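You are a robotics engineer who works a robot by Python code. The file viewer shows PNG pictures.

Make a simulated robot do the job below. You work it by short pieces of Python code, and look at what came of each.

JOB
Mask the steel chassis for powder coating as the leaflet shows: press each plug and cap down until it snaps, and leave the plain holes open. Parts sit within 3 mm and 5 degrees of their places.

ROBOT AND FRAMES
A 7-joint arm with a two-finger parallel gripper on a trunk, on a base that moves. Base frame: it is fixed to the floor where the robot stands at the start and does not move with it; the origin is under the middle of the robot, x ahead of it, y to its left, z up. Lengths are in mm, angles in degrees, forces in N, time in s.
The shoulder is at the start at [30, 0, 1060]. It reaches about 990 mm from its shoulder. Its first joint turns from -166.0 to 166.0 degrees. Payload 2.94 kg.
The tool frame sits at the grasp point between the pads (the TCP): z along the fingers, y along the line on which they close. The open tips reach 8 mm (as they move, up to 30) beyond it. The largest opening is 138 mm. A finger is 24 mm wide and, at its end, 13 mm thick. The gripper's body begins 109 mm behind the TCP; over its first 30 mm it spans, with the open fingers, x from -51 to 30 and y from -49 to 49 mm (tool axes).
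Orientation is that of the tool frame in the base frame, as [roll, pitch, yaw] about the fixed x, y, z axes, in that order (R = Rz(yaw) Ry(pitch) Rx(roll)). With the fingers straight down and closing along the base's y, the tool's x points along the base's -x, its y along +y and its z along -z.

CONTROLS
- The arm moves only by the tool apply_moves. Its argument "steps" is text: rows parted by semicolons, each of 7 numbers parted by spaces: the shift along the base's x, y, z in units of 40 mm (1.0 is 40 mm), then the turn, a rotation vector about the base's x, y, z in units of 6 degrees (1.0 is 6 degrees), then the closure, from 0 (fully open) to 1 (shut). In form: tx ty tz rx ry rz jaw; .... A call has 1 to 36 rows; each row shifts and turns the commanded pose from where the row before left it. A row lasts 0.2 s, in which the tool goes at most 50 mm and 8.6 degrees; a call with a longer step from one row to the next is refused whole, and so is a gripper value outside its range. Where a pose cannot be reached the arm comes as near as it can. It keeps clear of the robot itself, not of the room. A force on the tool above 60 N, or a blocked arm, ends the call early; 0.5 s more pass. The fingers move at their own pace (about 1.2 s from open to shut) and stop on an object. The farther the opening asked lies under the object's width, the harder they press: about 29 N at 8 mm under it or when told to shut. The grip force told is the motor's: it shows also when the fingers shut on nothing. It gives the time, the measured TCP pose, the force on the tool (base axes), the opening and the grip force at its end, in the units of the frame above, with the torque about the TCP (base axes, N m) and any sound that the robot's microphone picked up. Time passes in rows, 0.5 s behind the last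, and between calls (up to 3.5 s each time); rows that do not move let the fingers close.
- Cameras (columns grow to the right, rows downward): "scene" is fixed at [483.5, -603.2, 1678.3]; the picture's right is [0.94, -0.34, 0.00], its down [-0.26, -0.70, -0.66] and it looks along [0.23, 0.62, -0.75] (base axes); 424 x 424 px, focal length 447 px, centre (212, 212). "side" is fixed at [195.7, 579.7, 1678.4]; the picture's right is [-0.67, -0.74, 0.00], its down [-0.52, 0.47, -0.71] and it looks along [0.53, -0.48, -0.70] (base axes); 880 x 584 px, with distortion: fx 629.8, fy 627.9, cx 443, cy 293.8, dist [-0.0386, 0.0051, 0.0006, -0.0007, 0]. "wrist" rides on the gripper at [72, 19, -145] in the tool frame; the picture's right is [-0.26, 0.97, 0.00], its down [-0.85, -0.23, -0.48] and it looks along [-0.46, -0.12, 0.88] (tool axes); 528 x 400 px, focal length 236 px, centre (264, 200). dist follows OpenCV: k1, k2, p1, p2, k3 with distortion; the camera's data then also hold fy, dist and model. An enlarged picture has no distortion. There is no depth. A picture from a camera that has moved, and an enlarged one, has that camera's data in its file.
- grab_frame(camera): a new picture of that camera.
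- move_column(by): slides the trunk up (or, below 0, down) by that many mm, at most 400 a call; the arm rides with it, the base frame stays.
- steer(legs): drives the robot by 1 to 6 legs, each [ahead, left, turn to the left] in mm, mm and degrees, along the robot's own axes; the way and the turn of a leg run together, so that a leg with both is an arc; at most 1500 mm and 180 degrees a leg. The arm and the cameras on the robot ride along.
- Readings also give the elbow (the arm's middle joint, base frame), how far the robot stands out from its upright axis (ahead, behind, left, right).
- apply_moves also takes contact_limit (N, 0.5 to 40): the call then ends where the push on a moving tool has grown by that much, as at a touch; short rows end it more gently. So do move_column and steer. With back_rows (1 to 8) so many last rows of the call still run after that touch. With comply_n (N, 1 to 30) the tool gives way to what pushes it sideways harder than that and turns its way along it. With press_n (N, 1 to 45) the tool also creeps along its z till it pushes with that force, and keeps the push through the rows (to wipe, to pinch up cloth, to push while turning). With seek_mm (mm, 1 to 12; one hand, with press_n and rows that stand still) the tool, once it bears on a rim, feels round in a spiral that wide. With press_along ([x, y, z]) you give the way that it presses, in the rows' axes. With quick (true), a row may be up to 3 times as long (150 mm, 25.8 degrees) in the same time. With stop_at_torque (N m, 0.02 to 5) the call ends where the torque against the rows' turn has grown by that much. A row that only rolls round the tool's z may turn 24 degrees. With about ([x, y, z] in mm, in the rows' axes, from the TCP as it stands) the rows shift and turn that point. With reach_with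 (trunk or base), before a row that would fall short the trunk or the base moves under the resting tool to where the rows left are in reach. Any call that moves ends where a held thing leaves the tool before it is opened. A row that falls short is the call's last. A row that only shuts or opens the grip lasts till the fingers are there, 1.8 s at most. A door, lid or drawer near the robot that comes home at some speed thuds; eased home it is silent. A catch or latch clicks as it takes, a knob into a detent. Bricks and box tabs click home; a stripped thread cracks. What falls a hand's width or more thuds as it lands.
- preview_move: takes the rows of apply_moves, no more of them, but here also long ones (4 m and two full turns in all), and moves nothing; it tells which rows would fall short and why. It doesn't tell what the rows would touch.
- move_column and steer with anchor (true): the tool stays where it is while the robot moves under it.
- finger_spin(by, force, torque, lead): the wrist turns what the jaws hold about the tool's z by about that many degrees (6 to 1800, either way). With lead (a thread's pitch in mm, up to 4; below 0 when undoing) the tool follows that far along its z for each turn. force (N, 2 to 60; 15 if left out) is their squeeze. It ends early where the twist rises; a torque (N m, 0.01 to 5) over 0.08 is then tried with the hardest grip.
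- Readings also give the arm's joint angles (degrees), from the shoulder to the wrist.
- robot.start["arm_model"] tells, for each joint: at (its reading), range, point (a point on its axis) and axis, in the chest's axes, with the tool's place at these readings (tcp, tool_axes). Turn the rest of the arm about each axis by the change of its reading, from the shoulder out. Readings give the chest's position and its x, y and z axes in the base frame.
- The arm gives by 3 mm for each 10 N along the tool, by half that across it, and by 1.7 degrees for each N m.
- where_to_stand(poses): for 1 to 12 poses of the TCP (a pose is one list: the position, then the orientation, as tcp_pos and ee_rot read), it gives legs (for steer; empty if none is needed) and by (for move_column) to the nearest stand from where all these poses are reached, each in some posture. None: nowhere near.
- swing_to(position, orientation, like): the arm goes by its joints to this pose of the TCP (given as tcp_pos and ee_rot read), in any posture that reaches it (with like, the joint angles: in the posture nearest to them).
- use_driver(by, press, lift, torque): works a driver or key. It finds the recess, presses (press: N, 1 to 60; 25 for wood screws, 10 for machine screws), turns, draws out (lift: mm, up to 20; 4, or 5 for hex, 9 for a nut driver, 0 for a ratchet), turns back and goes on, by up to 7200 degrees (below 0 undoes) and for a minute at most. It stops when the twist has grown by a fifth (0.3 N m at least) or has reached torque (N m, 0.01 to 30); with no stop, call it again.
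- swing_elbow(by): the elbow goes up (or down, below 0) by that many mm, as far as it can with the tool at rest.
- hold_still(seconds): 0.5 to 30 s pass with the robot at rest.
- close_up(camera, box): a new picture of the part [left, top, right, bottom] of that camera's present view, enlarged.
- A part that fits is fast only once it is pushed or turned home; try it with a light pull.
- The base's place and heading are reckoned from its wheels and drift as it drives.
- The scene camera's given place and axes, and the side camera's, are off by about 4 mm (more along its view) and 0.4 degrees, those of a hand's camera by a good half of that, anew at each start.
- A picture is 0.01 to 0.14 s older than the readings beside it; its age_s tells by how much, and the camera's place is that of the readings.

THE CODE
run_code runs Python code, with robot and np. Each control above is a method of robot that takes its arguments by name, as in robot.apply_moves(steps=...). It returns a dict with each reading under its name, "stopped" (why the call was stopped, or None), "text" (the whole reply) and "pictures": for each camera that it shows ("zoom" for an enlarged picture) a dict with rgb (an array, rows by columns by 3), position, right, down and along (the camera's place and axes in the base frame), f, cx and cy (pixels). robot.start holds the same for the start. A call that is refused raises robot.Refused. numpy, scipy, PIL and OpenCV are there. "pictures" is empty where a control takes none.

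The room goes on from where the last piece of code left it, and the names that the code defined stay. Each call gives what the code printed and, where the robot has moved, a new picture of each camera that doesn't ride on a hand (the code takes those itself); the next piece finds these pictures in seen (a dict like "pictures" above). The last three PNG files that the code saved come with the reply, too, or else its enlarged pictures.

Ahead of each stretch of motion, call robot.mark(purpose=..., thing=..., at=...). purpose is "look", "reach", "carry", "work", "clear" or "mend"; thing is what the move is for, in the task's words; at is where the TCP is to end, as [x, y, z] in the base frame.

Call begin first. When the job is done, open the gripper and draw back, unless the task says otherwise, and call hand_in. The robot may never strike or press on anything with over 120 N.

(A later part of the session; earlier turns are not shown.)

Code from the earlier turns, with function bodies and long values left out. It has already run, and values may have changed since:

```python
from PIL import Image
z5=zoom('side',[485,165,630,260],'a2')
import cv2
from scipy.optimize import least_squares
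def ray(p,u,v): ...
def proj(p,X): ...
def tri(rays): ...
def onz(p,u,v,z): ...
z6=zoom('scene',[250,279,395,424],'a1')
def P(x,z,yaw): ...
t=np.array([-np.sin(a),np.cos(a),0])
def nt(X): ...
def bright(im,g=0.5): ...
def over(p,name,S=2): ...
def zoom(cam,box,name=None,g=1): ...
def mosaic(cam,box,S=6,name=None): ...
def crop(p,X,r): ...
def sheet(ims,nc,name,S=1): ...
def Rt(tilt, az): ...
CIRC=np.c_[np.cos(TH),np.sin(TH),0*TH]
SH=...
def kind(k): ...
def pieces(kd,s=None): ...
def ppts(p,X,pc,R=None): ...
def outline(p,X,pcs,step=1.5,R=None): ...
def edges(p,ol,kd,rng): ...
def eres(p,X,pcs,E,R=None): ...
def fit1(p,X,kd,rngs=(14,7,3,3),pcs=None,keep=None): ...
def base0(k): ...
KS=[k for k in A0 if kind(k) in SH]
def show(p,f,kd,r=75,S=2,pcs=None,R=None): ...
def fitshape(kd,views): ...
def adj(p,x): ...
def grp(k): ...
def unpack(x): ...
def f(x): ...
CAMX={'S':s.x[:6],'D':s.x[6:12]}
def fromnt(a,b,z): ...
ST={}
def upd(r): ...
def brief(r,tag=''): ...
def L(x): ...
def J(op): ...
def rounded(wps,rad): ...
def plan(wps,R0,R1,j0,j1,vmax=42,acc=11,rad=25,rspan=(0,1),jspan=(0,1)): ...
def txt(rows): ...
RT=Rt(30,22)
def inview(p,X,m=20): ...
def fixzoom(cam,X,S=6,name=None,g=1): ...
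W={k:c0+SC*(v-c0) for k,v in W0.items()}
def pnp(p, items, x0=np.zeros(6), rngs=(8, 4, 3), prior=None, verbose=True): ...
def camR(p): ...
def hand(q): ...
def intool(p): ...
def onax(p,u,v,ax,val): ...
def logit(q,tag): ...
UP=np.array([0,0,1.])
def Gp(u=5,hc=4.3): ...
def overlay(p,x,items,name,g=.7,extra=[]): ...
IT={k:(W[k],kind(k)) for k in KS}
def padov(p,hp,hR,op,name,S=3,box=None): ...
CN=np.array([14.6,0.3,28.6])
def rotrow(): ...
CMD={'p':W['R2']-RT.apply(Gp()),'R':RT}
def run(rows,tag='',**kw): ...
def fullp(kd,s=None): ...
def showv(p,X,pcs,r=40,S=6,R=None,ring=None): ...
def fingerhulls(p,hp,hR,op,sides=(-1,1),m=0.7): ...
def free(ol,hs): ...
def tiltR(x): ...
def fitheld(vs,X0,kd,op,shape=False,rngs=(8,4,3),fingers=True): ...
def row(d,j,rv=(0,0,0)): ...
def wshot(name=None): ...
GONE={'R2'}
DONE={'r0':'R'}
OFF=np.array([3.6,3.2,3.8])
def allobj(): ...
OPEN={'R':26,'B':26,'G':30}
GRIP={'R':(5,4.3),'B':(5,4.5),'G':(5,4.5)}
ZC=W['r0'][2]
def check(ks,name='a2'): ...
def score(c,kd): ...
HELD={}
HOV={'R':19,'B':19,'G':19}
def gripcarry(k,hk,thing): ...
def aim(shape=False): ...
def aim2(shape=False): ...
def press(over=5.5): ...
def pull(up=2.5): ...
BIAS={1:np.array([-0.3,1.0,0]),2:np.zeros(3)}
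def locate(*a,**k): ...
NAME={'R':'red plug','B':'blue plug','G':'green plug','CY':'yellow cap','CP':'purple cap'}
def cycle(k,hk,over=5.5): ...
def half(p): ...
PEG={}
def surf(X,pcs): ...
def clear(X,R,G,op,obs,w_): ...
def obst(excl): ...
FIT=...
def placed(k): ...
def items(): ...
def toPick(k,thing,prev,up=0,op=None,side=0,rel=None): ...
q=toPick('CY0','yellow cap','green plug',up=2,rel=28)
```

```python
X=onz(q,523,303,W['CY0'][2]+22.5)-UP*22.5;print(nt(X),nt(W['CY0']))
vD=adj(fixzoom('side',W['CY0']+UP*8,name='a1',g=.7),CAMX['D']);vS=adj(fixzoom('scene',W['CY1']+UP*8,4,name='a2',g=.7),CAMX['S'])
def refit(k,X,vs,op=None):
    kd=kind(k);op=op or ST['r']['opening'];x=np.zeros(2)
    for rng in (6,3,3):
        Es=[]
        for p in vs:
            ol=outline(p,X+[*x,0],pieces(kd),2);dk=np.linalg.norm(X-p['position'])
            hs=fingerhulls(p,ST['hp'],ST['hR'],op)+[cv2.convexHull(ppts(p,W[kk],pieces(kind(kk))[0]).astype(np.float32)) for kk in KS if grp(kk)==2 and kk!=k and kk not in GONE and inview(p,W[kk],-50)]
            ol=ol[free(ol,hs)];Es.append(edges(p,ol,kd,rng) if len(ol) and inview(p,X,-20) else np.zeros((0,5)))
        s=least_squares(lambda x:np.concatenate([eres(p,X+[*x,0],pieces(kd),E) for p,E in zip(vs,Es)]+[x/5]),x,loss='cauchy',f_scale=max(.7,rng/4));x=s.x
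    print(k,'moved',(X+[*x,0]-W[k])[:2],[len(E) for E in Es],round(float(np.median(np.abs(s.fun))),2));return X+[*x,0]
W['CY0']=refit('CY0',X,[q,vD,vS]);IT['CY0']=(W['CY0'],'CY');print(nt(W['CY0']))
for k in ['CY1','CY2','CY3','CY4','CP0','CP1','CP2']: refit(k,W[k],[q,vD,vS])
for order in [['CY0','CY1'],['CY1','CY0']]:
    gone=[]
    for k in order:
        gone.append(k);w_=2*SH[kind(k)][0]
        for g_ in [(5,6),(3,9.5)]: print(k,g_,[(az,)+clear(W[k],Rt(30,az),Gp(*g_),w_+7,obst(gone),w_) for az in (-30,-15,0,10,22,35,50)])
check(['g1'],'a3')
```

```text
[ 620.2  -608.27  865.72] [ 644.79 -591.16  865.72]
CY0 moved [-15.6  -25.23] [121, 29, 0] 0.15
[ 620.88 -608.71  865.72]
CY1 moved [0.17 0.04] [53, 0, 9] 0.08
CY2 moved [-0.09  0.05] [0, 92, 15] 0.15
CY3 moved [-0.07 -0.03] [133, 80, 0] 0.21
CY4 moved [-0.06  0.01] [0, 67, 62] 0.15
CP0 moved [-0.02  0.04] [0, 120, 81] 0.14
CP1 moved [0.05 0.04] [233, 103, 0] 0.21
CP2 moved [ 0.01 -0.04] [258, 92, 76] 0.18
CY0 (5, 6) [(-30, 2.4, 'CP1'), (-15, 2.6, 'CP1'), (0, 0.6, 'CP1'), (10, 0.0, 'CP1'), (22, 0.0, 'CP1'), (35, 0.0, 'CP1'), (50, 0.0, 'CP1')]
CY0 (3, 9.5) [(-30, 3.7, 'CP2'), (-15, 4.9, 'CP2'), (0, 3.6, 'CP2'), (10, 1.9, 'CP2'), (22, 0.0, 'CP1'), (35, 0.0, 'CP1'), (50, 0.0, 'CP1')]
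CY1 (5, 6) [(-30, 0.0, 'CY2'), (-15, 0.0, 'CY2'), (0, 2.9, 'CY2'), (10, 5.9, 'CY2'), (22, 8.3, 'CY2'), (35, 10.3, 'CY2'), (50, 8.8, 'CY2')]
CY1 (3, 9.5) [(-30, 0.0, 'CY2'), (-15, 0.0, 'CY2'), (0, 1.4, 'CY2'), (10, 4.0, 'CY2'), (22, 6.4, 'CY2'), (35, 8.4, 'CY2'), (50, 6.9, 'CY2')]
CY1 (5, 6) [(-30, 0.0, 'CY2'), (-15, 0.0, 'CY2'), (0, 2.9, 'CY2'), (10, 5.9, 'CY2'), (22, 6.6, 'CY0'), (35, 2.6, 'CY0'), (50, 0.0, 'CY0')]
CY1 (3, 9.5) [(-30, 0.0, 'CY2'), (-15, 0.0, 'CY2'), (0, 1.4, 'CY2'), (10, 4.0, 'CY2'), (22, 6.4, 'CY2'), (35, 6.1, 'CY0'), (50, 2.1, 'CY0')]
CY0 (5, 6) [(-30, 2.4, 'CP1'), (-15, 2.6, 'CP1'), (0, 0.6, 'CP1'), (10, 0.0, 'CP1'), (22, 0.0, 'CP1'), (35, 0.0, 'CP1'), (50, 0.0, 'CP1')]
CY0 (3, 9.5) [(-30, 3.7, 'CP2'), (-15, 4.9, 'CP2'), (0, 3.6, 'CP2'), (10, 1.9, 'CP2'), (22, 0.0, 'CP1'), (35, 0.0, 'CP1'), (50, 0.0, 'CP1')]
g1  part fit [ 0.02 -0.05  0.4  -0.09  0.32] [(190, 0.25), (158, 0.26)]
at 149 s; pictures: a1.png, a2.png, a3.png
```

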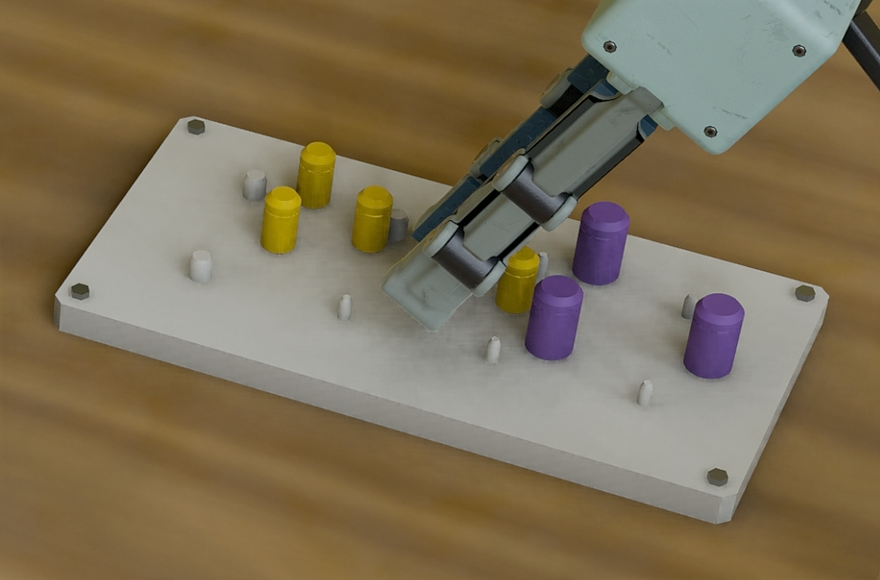

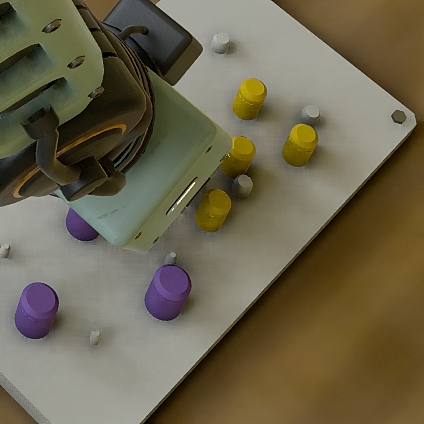

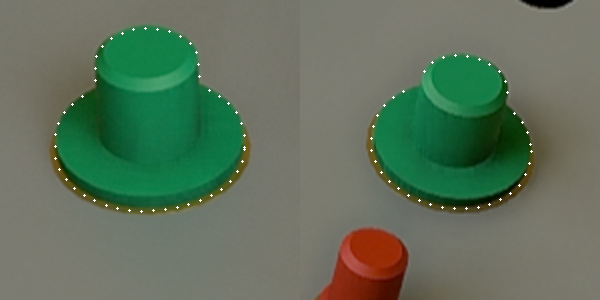

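```python
FIT['g1']=[.02,-.05,.4,-.09,.32]
PK={}
def capHover(k,g,op,R=None,side=0,first=False,prev=None,rel=24):
    R=R or RT;kd=kind(k);j=J(op)
    tgt0=W[k]-R.apply(Gp(*g))+R.apply([0,1,0])*side;hov=SH[kd][1]+5-g[1];tgt=tgt0+UP*hov;p0=CMD['p'].copy()
    PK.update(k=k,g=g,R=R,side=side,op=op)
    if first:
        zc=tgt[2]+9;rows=plan([p0,[*p0[:2],zc],[*tgt[:2],zc],tgt],CMD['R'],R,ST['j'],j,rad=[(9,15),(15,9)],acc=6,vmax=12,jspan=(.4,.8))
    else:
        zc=ZC+50-RT.apply(Gp())[2];j0=J(rel)
        rows=plan([p0,[*p0[:2],zc],[*tgt[:2],zc-5],tgt],CMD['R'],R,j0,j,rad=[(18,50),(35,18)],acc=8,vmax=34,jspan=(.3,.55),rspan=(.15,.85))
        rows[:,6]=np.where(rows[:,6]==j0,j0,j)
    pv=robot.preview_move(steps=txt(rows))['text'];print(pv,len(rows));assert 'every row' in pv
    if not first:
        robot.mark(purpose='clear',thing=prev,at=L(p0-OFF));run([row([0,0,0],j0)],'open')
    robot.mark(purpose='mend' if first else 'reach',thing=NAME[kd],at=L(tgt0-OFF))
    r=run(rows,'reach');CMD['R']=R;print(r['joint angles'])
    q=locate(k+'hov',(100,50,480,290),name='a1');PK['q']=q
    vs=[q,adj(fixzoom('side',W['CY1']+UP*8),CAMX['D'])]
    for kk in KS:
        if grp(kk)==2 and kk not in GONE: refit(kk,W[kk],vs)
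    print('  err',tgt-ST['hp'])
capHover('CY1',(5,6),24,first=True)
```

```text
every row is in reach 8
reach t 151.4 tcp [826.9, -346.2, 922.5] rot [-179.6, 30.3, -157.3] F [0.0, -0.1, 0.0] op 23.6 g 0.0 el 123.9 chest [291.3, -306.3, 1164.4] ["joints allow a turn about the tool's z of: [290.0, -210.0]"]
[68.4, 36.1, 36.5, 123.9, -23.9, 2.4, -18.5]
  pnp [ 2.93  2.89  4.37  0.03  0.2  -0.19] {'Y2': (20, 0.23), 'Y3': (43, 0.41), 'CP1': (170, 0.38), 'CP2': (164, 0.51), 'CY0': (118, 0.23), 'CY1': (104, 0.38), 'CY2': (42, 0.39), 'CY4': (85, 0.3), 'b2': (62, 0.55)}
  hand [ 830.42 -343.4   926.09] [-179.88   29.9  -157.76] off [3.52 2.8  3.59] dr [ 0.07  0.47 -0.32]
  hand-cmd [-0.35 -0.38  0.01]
CP0 moved [-0.09  0.23] [0, 120] 0.12
CP1 moved [0.01 0.06] [254, 103] 0.28
CP2 moved [ 0.03 -0.06] [245, 117] 0.3
CY0 moved [-0.02 -0.01] [177, 77] 0.2
CY1 moved [0.14 0.05] [155, 50] 0.29
CY2 moved [-0.    0.04] [63, 92] 0.21
CY3 moved [-0.11  0.06] [0, 80] 0.14
CY4 moved [-0.01  0.02] [127, 64] 0.19
  err [ 0.35  0.38 -0.01]
at 151 s; pictures: scene, side, a1.png
```

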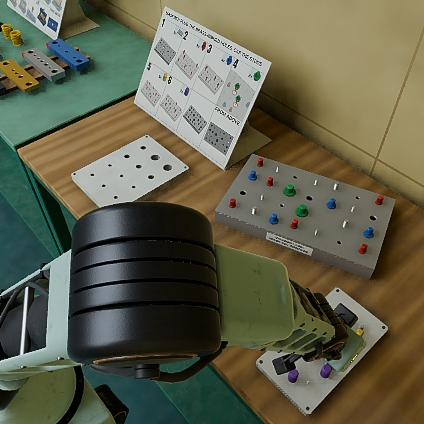

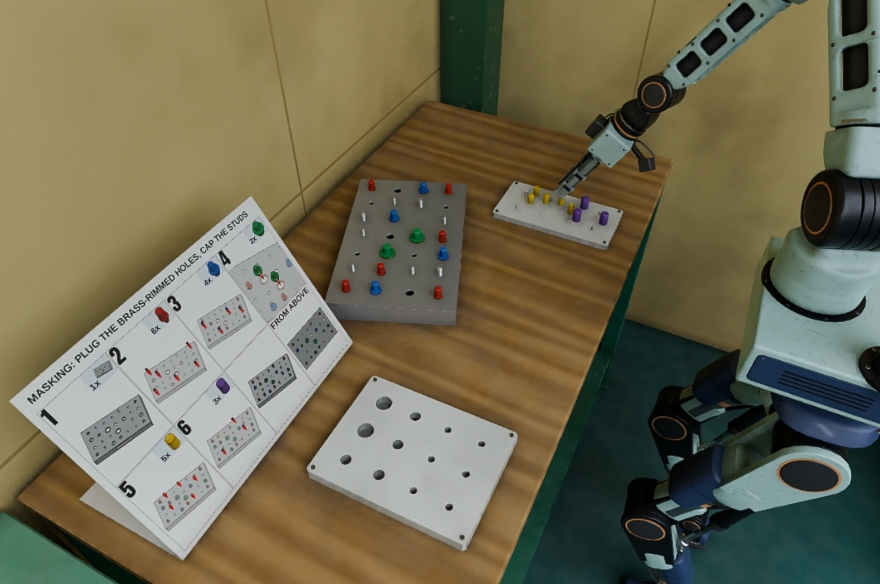

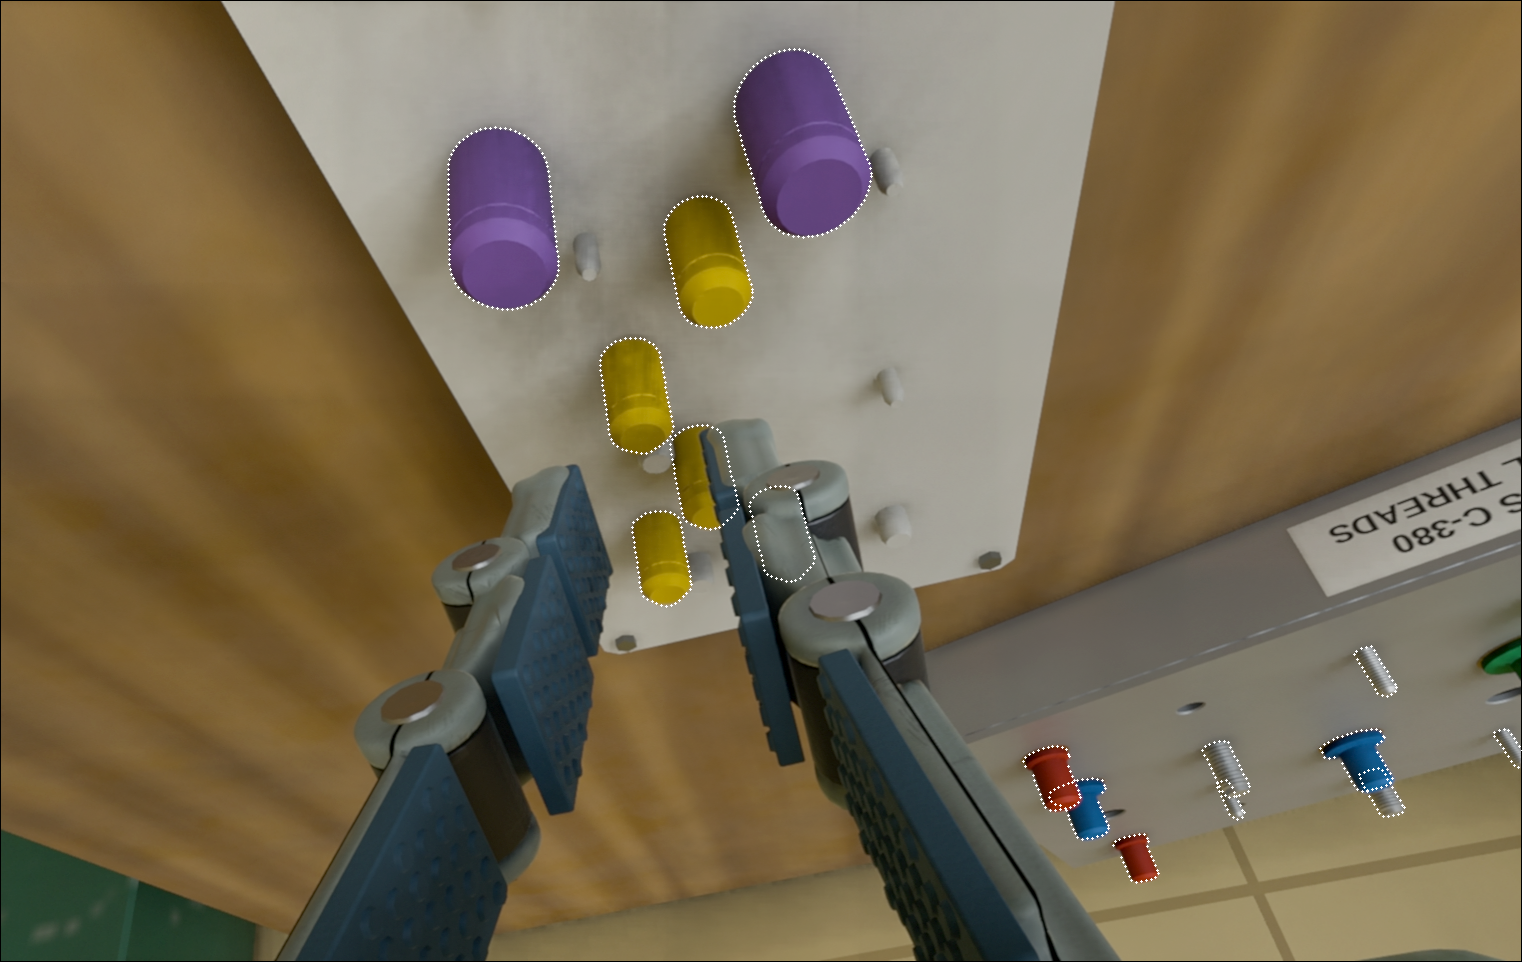

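```python
def capGrip(hk,R1=None):
    k,g,R=PK['k'],PK['g'],PK['R'];kd=kind(k);R1=R1 or RT;j=ST['j']
    sv=ST['hR'][:,1]*PK['side'];d=W[k]-ST['hR']@Gp(*g)+sv-ST['hp'];assert np.linalg.norm(d[:2])<3
    rest=-d[2]-1.5-2.5;m=int(np.ceil(rest/4.9))
    r=run([row([d[0],d[1],-1.5],j)]+[row([0,0,-rest/m],j)]*m+[row([0,0,-2.5],j)],'down',contact_limit=4)
    assert not r['stopped']
    q=locate(k+'at',(140,70,400,250),name='a3');Xc=refit(k,W[k],[q])
    e=Xc-ST['hR']@Gp(*g)-ST['hp'];print('  err',e);assert np.linalg.norm(e)<2.5
    if np.linalg.norm(e)<0.6: e=e*0
    G=ST['hR'].T@(Xc-ST['hp']-e);G[1]=0.4
    r=run(([row(e,j)] if e.any() else [])+[row([0,0,0],1)],'grip')
    assert abs(r['opening']-2*SH[kd][0])<2.5,'grip'
    GONE.add(k);HELD.update(G=G,kd=kd,hk=hk,thing=NAME[kd])
    hR1=(R1*CMD['R'].inv()).as_matrix()@ST['hR']
    tgt=W[hk]-hR1@G+UP*HOV[kd];p0=CMD['p'].copy();zc=ZC+48-(hR1@G)[2]
    robot.mark(purpose='carry',thing=NAME[kd],at=L(tgt-UP*HOV[kd]-OFF))
    rows=plan([p0,[*p0[:2],zc],[*tgt[:2],zc],tgt],CMD['R'],R1,1,1,rad=[(35,40),(35,20)],acc=8,vmax=34,rspan=(.2,.85))
    pv=robot.preview_move(steps=txt(rows))['text'];print(pv,len(rows));assert 'every row' in pv
    r=run(rows,'carry');CMD['R']=R1;print(r['joint angles']);return aim()
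capGrip('Y4')
```

```text
down t 152.9 tcp [827.2, -345.5, 898.3] rot [-179.6, 30.3, -157.3] F [0.6, -0.4, -0.3] op 23.6 g 0.0 el 123.7 chest [291.4, -306.4, 1164.4] ["joints allow a turn about the tool's z of: [310.0, -220.0]"]
  pnp [ 3.02  4.35  4.37 -0.06  0.15 -0.26] {'CP1': (183, 0.34), 'CP2': (179, 0.42), 'CY0': (110, 0.16), 'CY1': (108, 0.37), 'CY2': (43, 0.36), 'CY4': (89, 0.24)}
  hand [ 830.62 -342.99  903.67] [-179.71   30.04 -157.73] off [3.42 2.51 5.37] dr [-0.01  0.28 -0.37]
  hand-cmd [-0.34 -0.18 -0.13]
CY1 moved [0.15 0.08] [156] 0.22
  err [0.22 0.18 0.11]
grip t 153.7 tcp [827.2, -345.5, 898.4] rot [-179.6, 30.3, -157.3] F [-0.1, 0.3, -0.5] op 12.9 g 29.1 el 123.7 chest [291.3, -306.3, 1164.4] ['mean force: [-0.1, 0.21, 0.34]', "joints allow a turn about the tool's z of: [310.0, -220.0]"]
every row is in reach 17
carry t 157.4 tcp [1036.4, -59.7, 949.2] rot [-179.7, 30.3, -157.4] F [0.2, -0.3, -0.1] op 12.9 g 28.7 el 71.0 chest [291.3, -306.3, 1164.4] ["joints allow a turn about the tool's z of: [210.0, -200.0]"]
[14.8, 54.6, 17.9, 71.0, -23.7, 27.0, 10.0]
  pnp [ 3.75  3.24  4.1  -0.16  0.05 -0.29] {'Y2': (46, 0.84), 'Y4': (31, 0.52), 'P1': (49, 0.76), 'P2': (66, 0.54), 'r4': (125, 0.56), 'b3': (106, 0.57), 'b2': (109, 0.47)}
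  hand [1039.24  -55.4   952.  ] [-179.65   30.11 -157.76] off [2.84 4.3  2.8 ] dr [-0.11  0.15 -0.39]
  hand-cmd [ 0.5 -0.5 -1. ]
  part fit [-0.07 -0.35  0.28 -0.45 -1.09] [(128, 0.26), (22, 0.09), (45, 0.23)]
  part-hole [ 0.5  -0.87 20.79]
at 157 s; pictures: scene, side, a3.png, a1.png, a2.png
```

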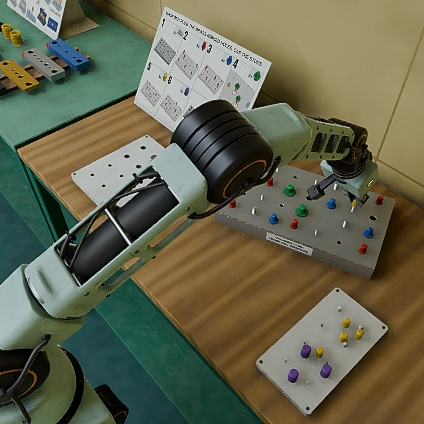

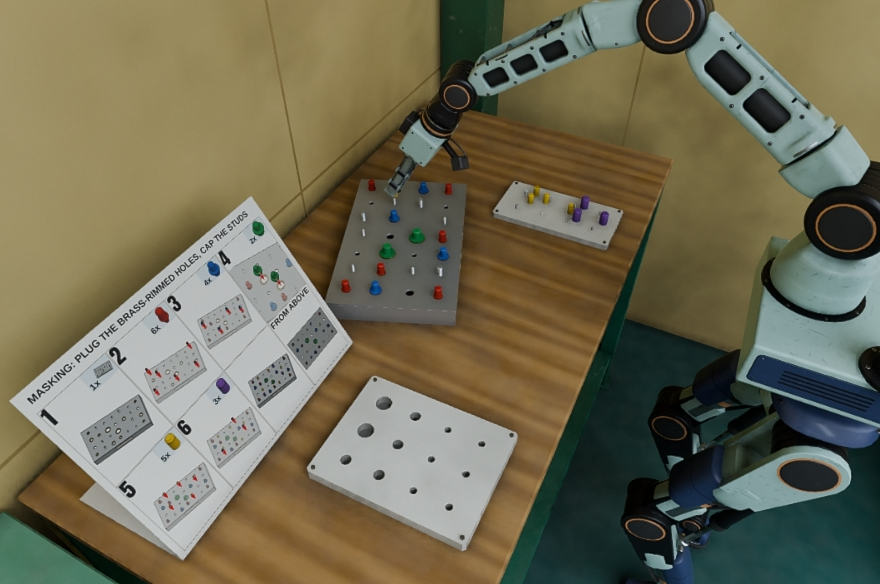

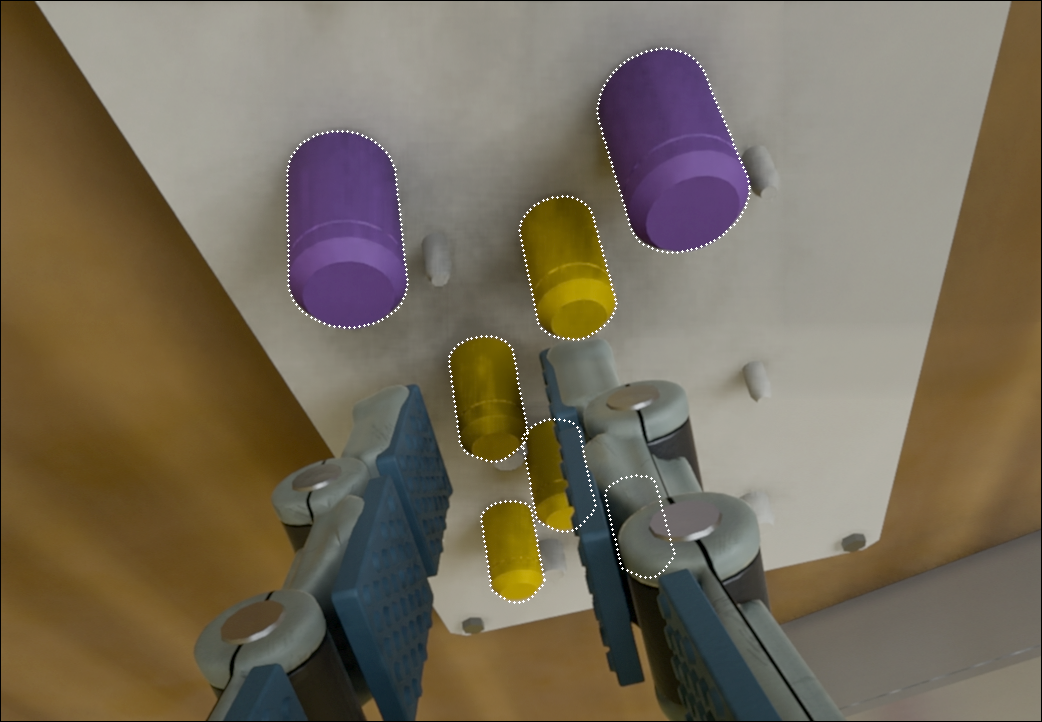

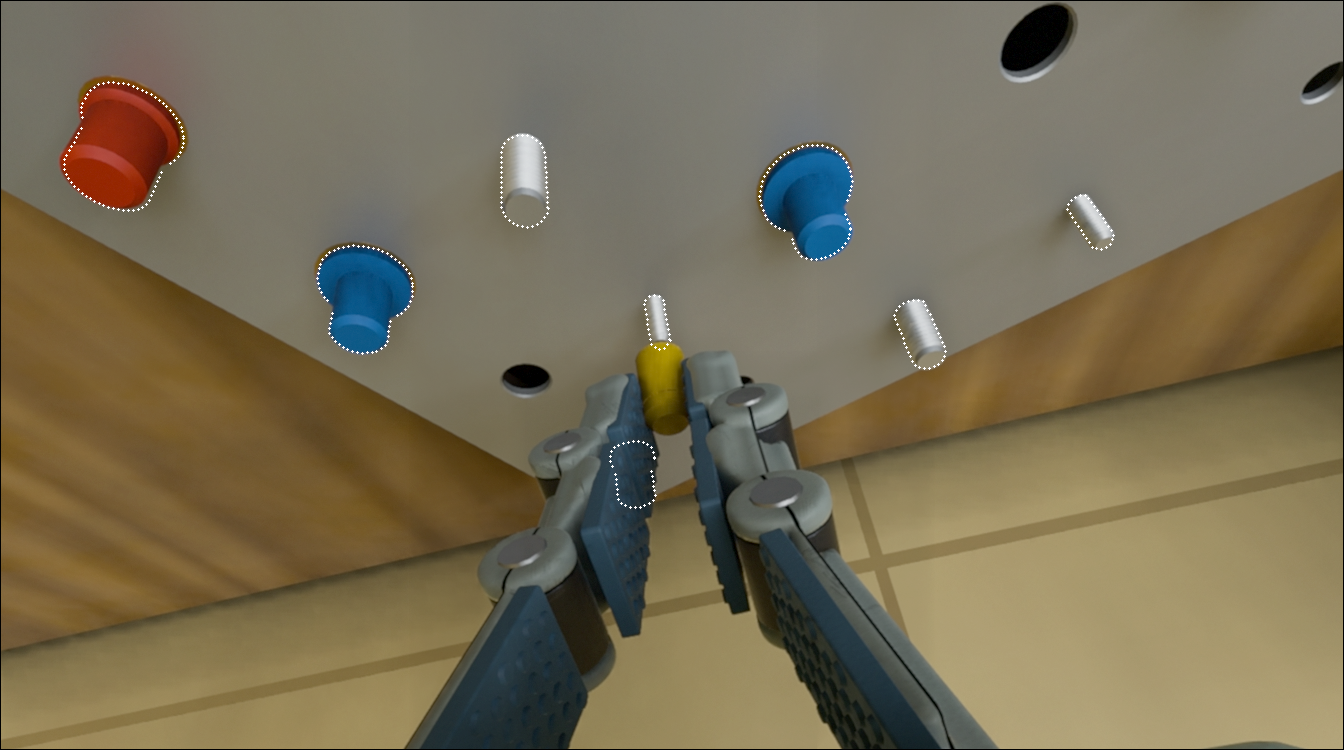

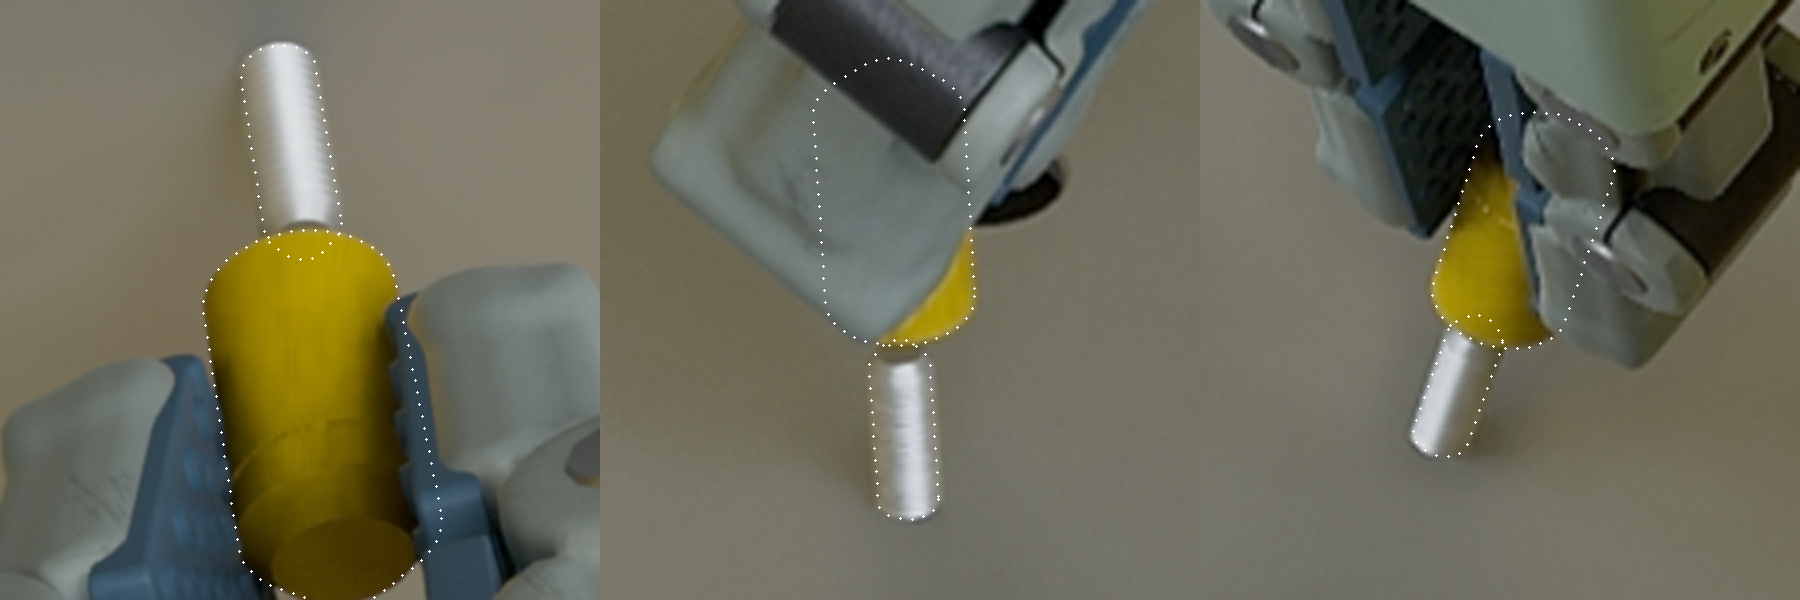

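```python
def capPress(over=6):
    Xh,Rh,hk,kd=HELD['X'],HELD['R'],HELD['hk'],HELD['kd']
    e=Xh+Rh[:,2]*2-W[hk];h=(Xh-W[hk])[2]
    assert np.linalg.norm(e[:2])<3 and Rh[2,2]>np.cos(np.radians(4))
    robot.mark(purpose='work',thing=HELD['thing'],at=L(ST['p']-[e[0],e[1],h]))
    HELD['z0']=ST['p'][2]-h;HELD['c0']=CMD['p'][2]-h
    h1=SH[kind(hk)][1]-6;d=h-h1-2
    r=run([row([-e[0],-e[1],-2],1)]+[row([0,0,-d/2],1)]*2,'enter',contact_limit=6)
    assert not r['stopped'] and r['ft_force'][2]<5,'not entered'
    rest=h1+over-2.5;m=int(np.ceil(rest/4.9))
    r=run([row([0,0,-rest/m],1)]*m+[row([0,0,-2.5],1)],'press',contact_limit=30)
    for i in range(4):
        left=ST['p'][2]-HELD['z0'];print('  left',round(left,2))
        if 'snap' in r['text'] or r['stopped'] or left>7 or r['ft_force'][2]>26: break
        r=run([row([0,0,-3],1)],'more',contact_limit=20)
    assert 'snap' in r['text'] and not r['stopped'],'no snap'
try:
    capPress();pull()
finally:
    m=wshot();Image.fromarray(bright(m['rgb'],.7)).resize((1060,804)).save('a1.png')
for g_ in [(3,9.5),(4,9),(5,8),(5,9),(6,8)]:
  for tl in (30,20,10): print(g_,tl,[(az,)+clear(W['CY0'],Rt(tl,az),CN+g_[0]*np.array([-np.cos(np.radians(tl)),0,np.sin(np.radians(tl))])+g_[1]*np.array([np.sin(np.radians(tl)),0,np.cos(np.radians(tl))]),20,obst(['CY0','CY1']),12.9) for az in (-20,-10,0,10,22)])
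```

```text
enter t 158.4 tcp [1034.0, -57.5, 938.3] rot [-179.7, 30.2, -157.5] F [-0.2, 0.2, 0.2] op 12.9 g 28.5 el 71.2 chest [291.3, -306.3, 1164.4] ["joints allow a turn about the tool's z of: [210.0, -200.0]"]
press t 159.5 tcp [1034.5, -58.5, 928.9] rot [-179.6, 30.8, -157.4] F [-1.2, -0.7, 9.0] op 12.9 g 28.6 el 71.2 chest [291.2, -306.4, 1165.0] ["joints allow a turn about the tool's z of: [210.0, -210.0]"]
  left 0.49
more t 159.9 tcp [1035.8, -57.1, 928.0] rot [-179.7, 30.8, -157.4] F [-1.7, -0.7, 11.1] op 12.9 g 29.0 el 71.2 chest [291.0, -306.4, 1164.9] ["joints allow a turn about the tool's z of: [210.0, -210.0]", 'heard: snap']
  left -0.41
pull t 160.5 tcp [1036.0, -57.0, 928.1] rot [-179.6, 30.2, -157.5] F [1.8, 0.9, -3.8] op 12.9 g 28.8 el 71.2 chest [292.9, -305.6, 1163.7] ["joints allow a turn about the tool's z of: [210.0, -210.0]"]
  rose 0.1
(3, 9.5) 30 [(-20, 4.7, 'CP2'), (-10, 4.7, 'CP2'), (0, 3.5, 'CP2'), (10, 1.9, 'CP2'), (22, 0.0, 'CP1')]
(3, 9.5) 20 [(-20, 4.5, 'CP2'), (-10, 4.3, 'peg6'), (0, 3.1, 'peg6'), (10, 1.8, 'peg6'), (22, 1.1, 'peg6')]
(3, 9.5) 10 [(-20, 3.3, 'peg6'), (-10, 2.7, 'peg6'), (0, 2.1, 'peg6'), (10, 1.5, 'peg6'), (22, 1.1, 'peg6')]
(4, 9) 30 [(-20, 4.7, 'CP2'), (-10, 4.3, 'CP1'), (0, 3.0, 'CP1'), (10, 1.2, 'CP1'), (22, 0.0, 'CP1')]
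(4, 9) 20 [(-20, 4.5, 'CP2'), (-10, 4.2, 'peg6'), (0, 2.9, 'peg6'), (10, 1.6, 'peg6'), (22, 0.6, 'peg6')]
(4, 9) 10 [(-20, 3.0, 'peg6'), (-10, 2.4, 'peg6'), (0, 1.8, 'peg6'), (10, 1.1, 'peg6'), (22, 0.6, 'peg6')]
(5, 8) 30 [(-20, 4.5, 'CP1'), (-10, 2.9, 'CP1'), (0, 1.6, 'CP1'), (10, 0.0, 'CP1'), (22, 0.0, 'CP1')]
(5, 8) 20 [(-20, 4.4, 'CP2'), (-10, 3.6, 'peg6'), (0, 2.3, 'peg6'), (10, 1.1, 'peg6'), (22, 0.0, 'CP1')]
(5, 8) 10 [(-20, 2.2, 'peg6'), (-10, 1.6, 'peg6'), (0, 1.0, 'peg6'), (10, 0.3, 'peg6'), (22, 0.0, 'peg6')]
(5, 9) 30 [(-20, 4.8, 'CP2'), (-10, 3.4, 'CP1'), (0, 2.1, 'CP1'), (10, 0.3, 'CP1'), (22, 0.0, 'CP1')]
(5, 9) 20 [(-20, 4.5, 'CP2'), (-10, 4.5, 'peg6'), (0, 3.3, 'peg6'), (10, 2.0, 'peg6'), (22, 0.1, 'CP1')]
(5, 9) 10 [(-20, 3.2, 'peg6'), (-10, 2.6, 'peg6'), (0, 2.0, 'peg6'), (10, 1.3, 'peg6'), (22, 0.6, 'peg6')]
(6, 8) 30 [(-20, 3.7, 'CP1'), (-10, 2.0, 'CP1'), (0, 0.8, 'CP1'), (10, 0.0, 'CP1'), (22, 0.0, 'CP1')]
(6, 8) 20 [(-20, 4.4, 'CP2'), (-10, 3.9, 'peg6'), (0, 2.7, 'peg6'), (10, 1.4, 'peg6'), (22, 0.0, 'CP1')]
(6, 8) 10 [(-20, 2.3, 'peg6'), (-10, 1.8, 'peg6'), (0, 1.2, 'peg6'), (10, 0.5, 'peg6'), (22, 0.0, 'peg6')]
at 161 s; pictures: scene, side, a1.png
```

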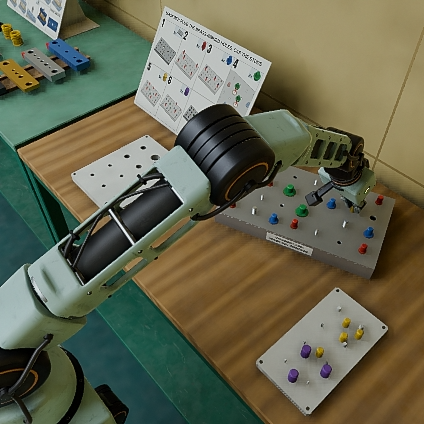

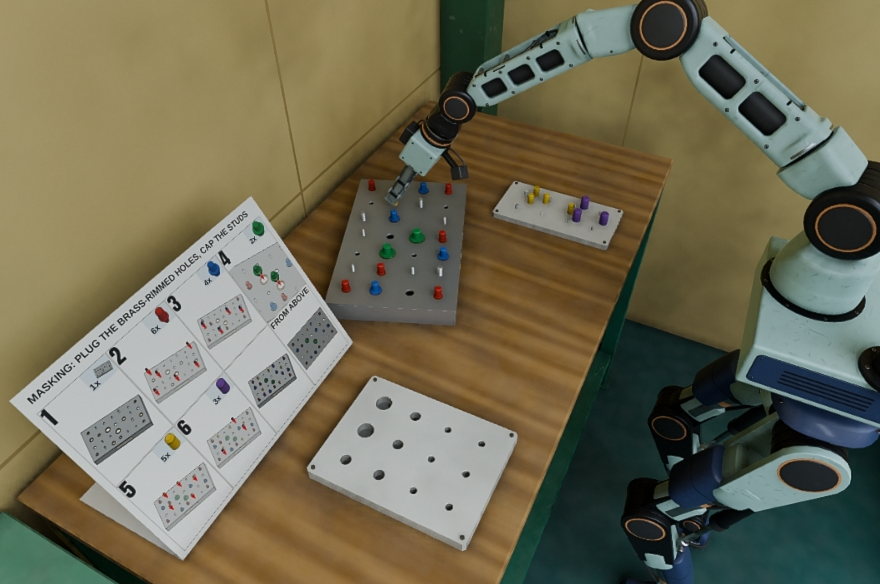

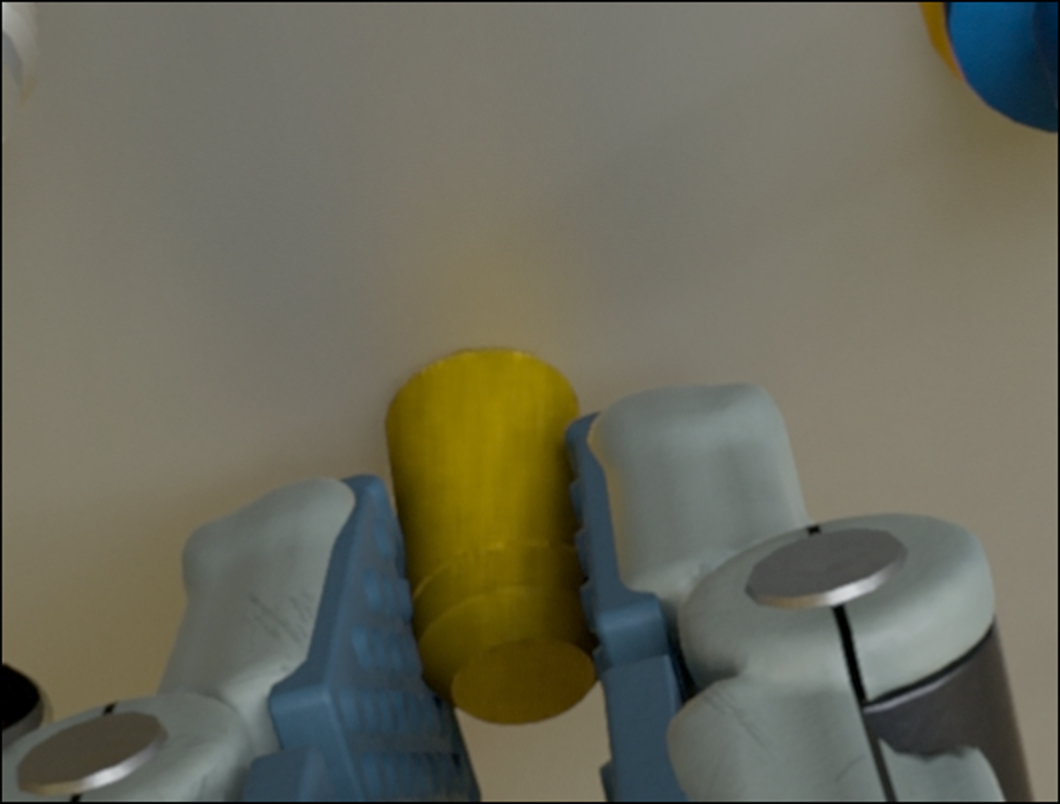

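```python
capPress.__defaults__=(8.5,)
print(clear(W['CY0'],Rt(30,-15),Gp(4,8.5),21,obst(['CY0','CY1']),12.9))
capHover('CY0',(4,8.5),21,R=Rt(30,-15),prev='yellow cap');check(['Y4'],'a2')
```

```text
(4.3, 'CP2')
every row is in reach 18
open t 161.9 tcp [1036.3, -56.9, 928.4] rot [-179.7, 30.1, -157.5] F [0.3, -1.1, 0.0] op 23.7 g 0.0 el 70.8 chest [292.5, -305.9, 1164.1] ['mean force: [-0.27, -0.19, -0.37]', "joints allow a turn about the tool's z of: [210.0, -210.0]"]
reach t 165.8 tcp [794.5, -332.2, 923.1] rot [-179.5, 30.4, 165.7] F [0.2, 0.2, 0.7] op 20.8 g 0.1 el 133.7 chest [292.6, -305.9, 1164.1] ["joints allow a turn about the tool's z of: [280.0, -300.0]"]
[-1.1, 28.2, -26.2, 133.7, -18.7, -9.2, 36.7]
  pnp [ 4.    2.19  2.76 -0.08  0.13 -0.26] {'r4': (77, 0.61)}
  hand [ 798.56 -331.35  926.77] [-179.42   30.26  165.37] off [4.06 0.85 3.67] dr [-0.03  0.16 -0.37]
  hand-cmd [ 0.41 -0.72  0.68]
CP0 moved [-0.04  0.24] [54, 120] 0.23
CP1 moved [1.  0.8] [188, 47] 0.19
CP2 moved [1.02 0.7 ] [150, 26] 0.14
CY0 moved [0.6  0.81] [100, 45] 0.44
CY2 moved [-0.08  0.14] [0, 92] 0.14
CY3 moved [-0.17  0.22] [30, 80] 0.3
CY4 moved [-0.06  0.11] [0, 76] 0.13
  err [-0.41  0.72 -0.68]
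Y4  part fit [ 0.03 -0.06  0.6  -0.17 -0.23] [(127, 0.16), (109, 0.12)]
at 166 s; pictures: scene, side, a1.png, a2.png
```

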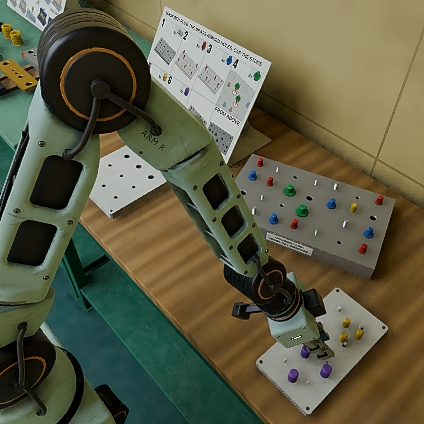

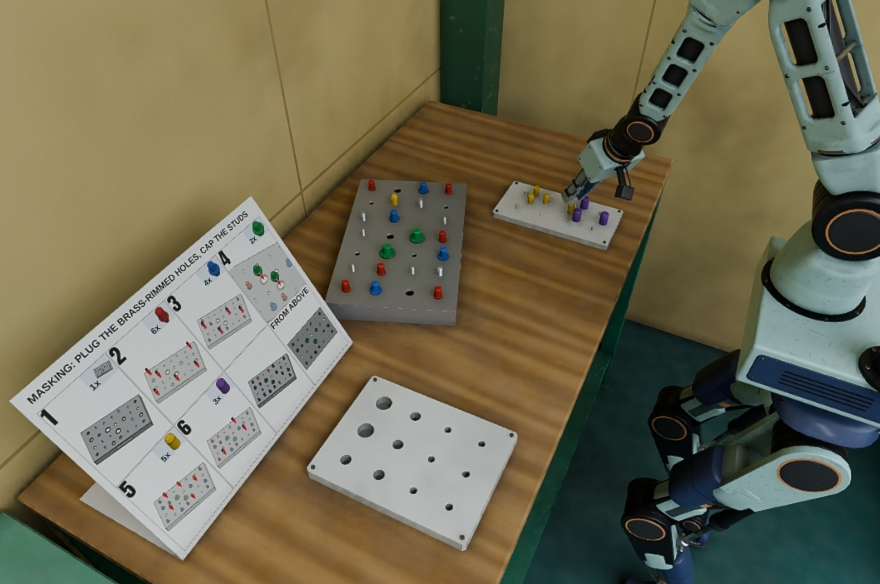

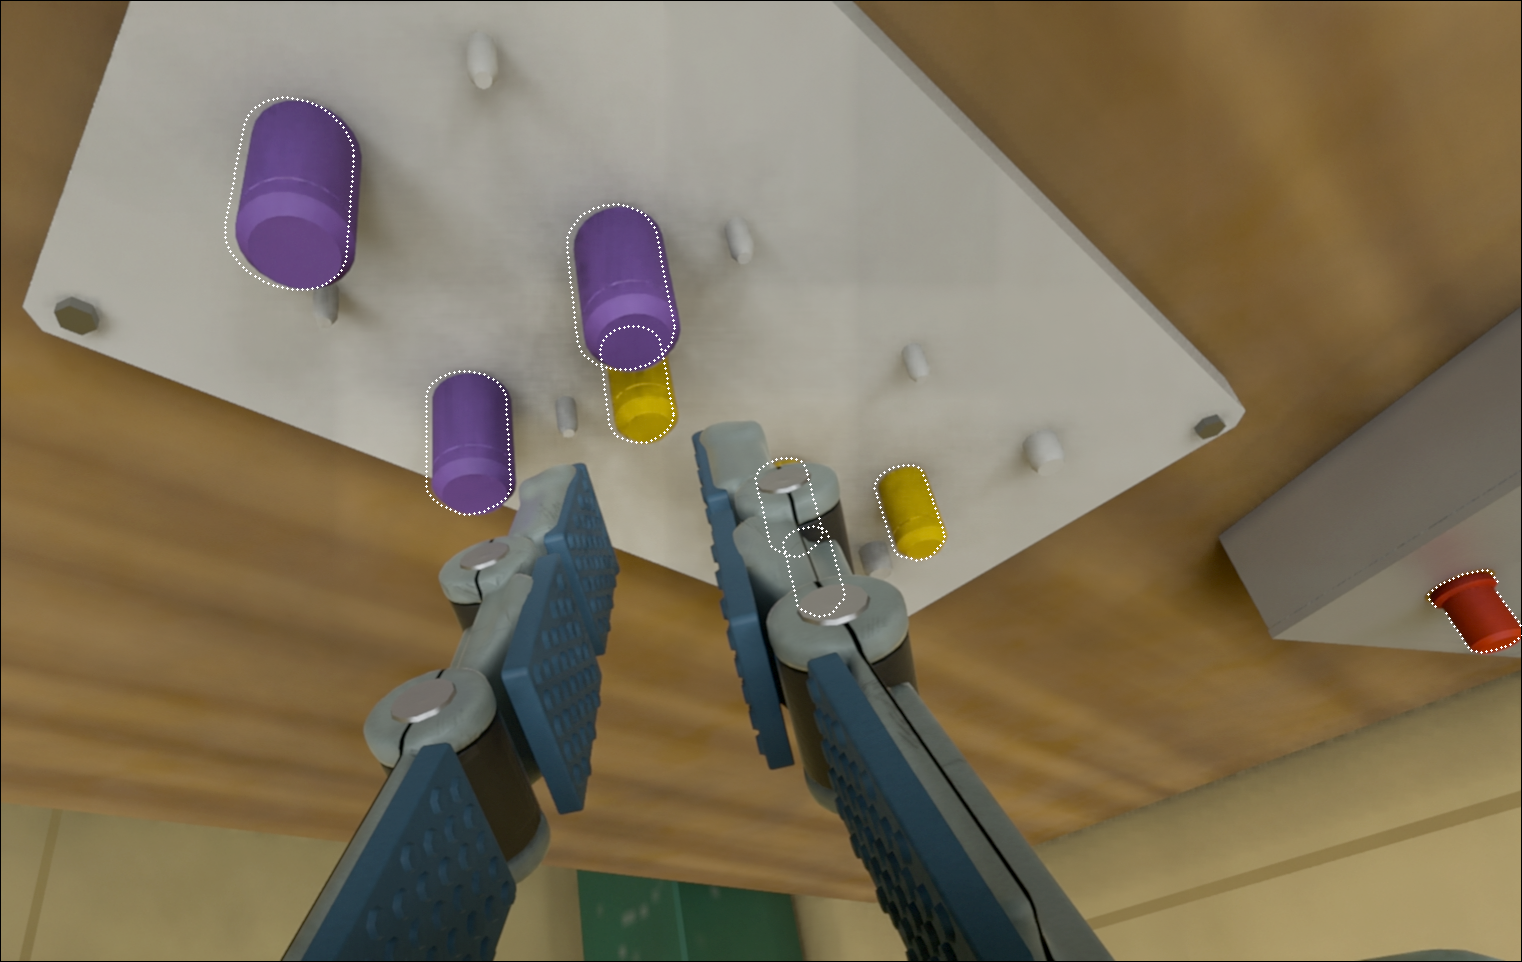

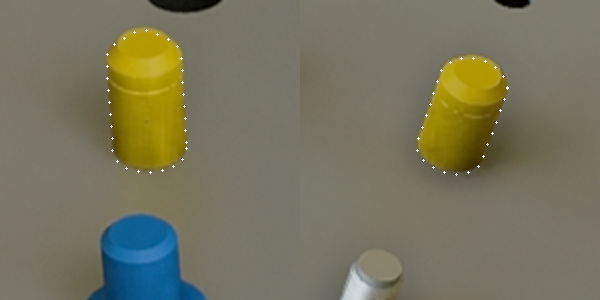

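```python
def _locate(tag,box=(60,100,480,300),S=4,excl=(),held=None,name=None):
    M=mosaic('wrist',list(box),S);x0=np.array([3.4,3.2,3.9,-0.05,0.12,-0.23]);x0[:3]+=(CMD['R'].apply([2.6,.4,0])-RT.apply([2.6,.4,0]));x=x0.copy();op=ST['r']['opening']
    for rng in (18,12,7,4,3):
        q=adj(M,x);hp,hR=hand(q);hs=fingerhulls(q,hp,hR,op);Es={}
        if held is not None: hs+=[cv2.convexHull(ppts(q,hp+hR@held[0],[(r_+1,z_) for r_,z_ in pc]).astype(np.float32)) for pc in fullp(held[1])]
        occ={k:(np.linalg.norm(X-q['position']),[cv2.convexHull(ppts(q,X,pc).astype(np.float32)) for pc in pieces(kd)]) for k,(X,kd) in allobj().items() if inview(q,X,-60)}
        for k,(X,kd) in items().items():
            if k in excl or not inview(q,X,-20) or (rng>8 and kd in 'YP'): continue
            ol=outline(q,X,pieces(kd),3);n0=len(ol);dk=np.linalg.norm(X-q['position'])
            ol=ol[free(ol,hs+[h_ for kk,(dd,hh) in occ.items() if kk!=k and dd<dk for h_ in hh])]
            if len(ol)<0.3*n0: continue
            E=edges(q,ol,kd,rng)
            if len(E)>0.3*n0: Es[k]=(X,pieces(kd),E)
        def f(x):
            q=adj(M,x);return np.concatenate([eres(q,*v) for v in Es.values()]+[(x-x0)/[.5,.5,.5,.05,.05,.05]])
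        x=least_squares(f,x,loss='soft_l1',f_scale=max(rng/4,.7)).x
    q=adj(M,x);print('  pnp',x,{k:(len(v[2]),round(float(np.median(np.abs(eres(q,*v)))),2)) for k,v in Es.items()})
    logit(q,tag);print('  hand-cmd',ST['hp']-CMD['p'])
    if name: overlay(M,x,{**allobj(),**items()},name)
    return q
CMD['p']=CMD['p']-0.6*np.array([.41,-.72,.68])
q=locate('CY0hov',(100,50,480,290),name='a1')
for kk in ['CY0','CP1','CP2']: refit(kk,W[kk],[q])
print(W['CY0']-ST['hR']@Gp(4,8.5)-ST['hp'])
```

```text
pnp [ 3.37  0.54  3.83  0.23  0.36 -0.16] {'CP0': (174, 0.4), 'CP1': (149, 0.41), 'CP2': (100, 0.17), 'CY0': (66, 0.33), 'r4': (77, 0.61)}
  hand [ 797.67 -332.29  927.05] [-179.7    29.96  165.33] off [ 3.17 -0.09  3.95] dr [ 0.28  0.39 -0.27]
  hand-cmd [-0.48 -1.66  0.96]
CY0 moved [-0.13  0.02] [100] 0.28
CP1 moved [0.13 0.01] [187] 0.15
CP2 moved [ 0.06 -0.02] [150] 0.1
[  0.55   1.81 -20.76]
at 166 s; pictures: a1.png
```

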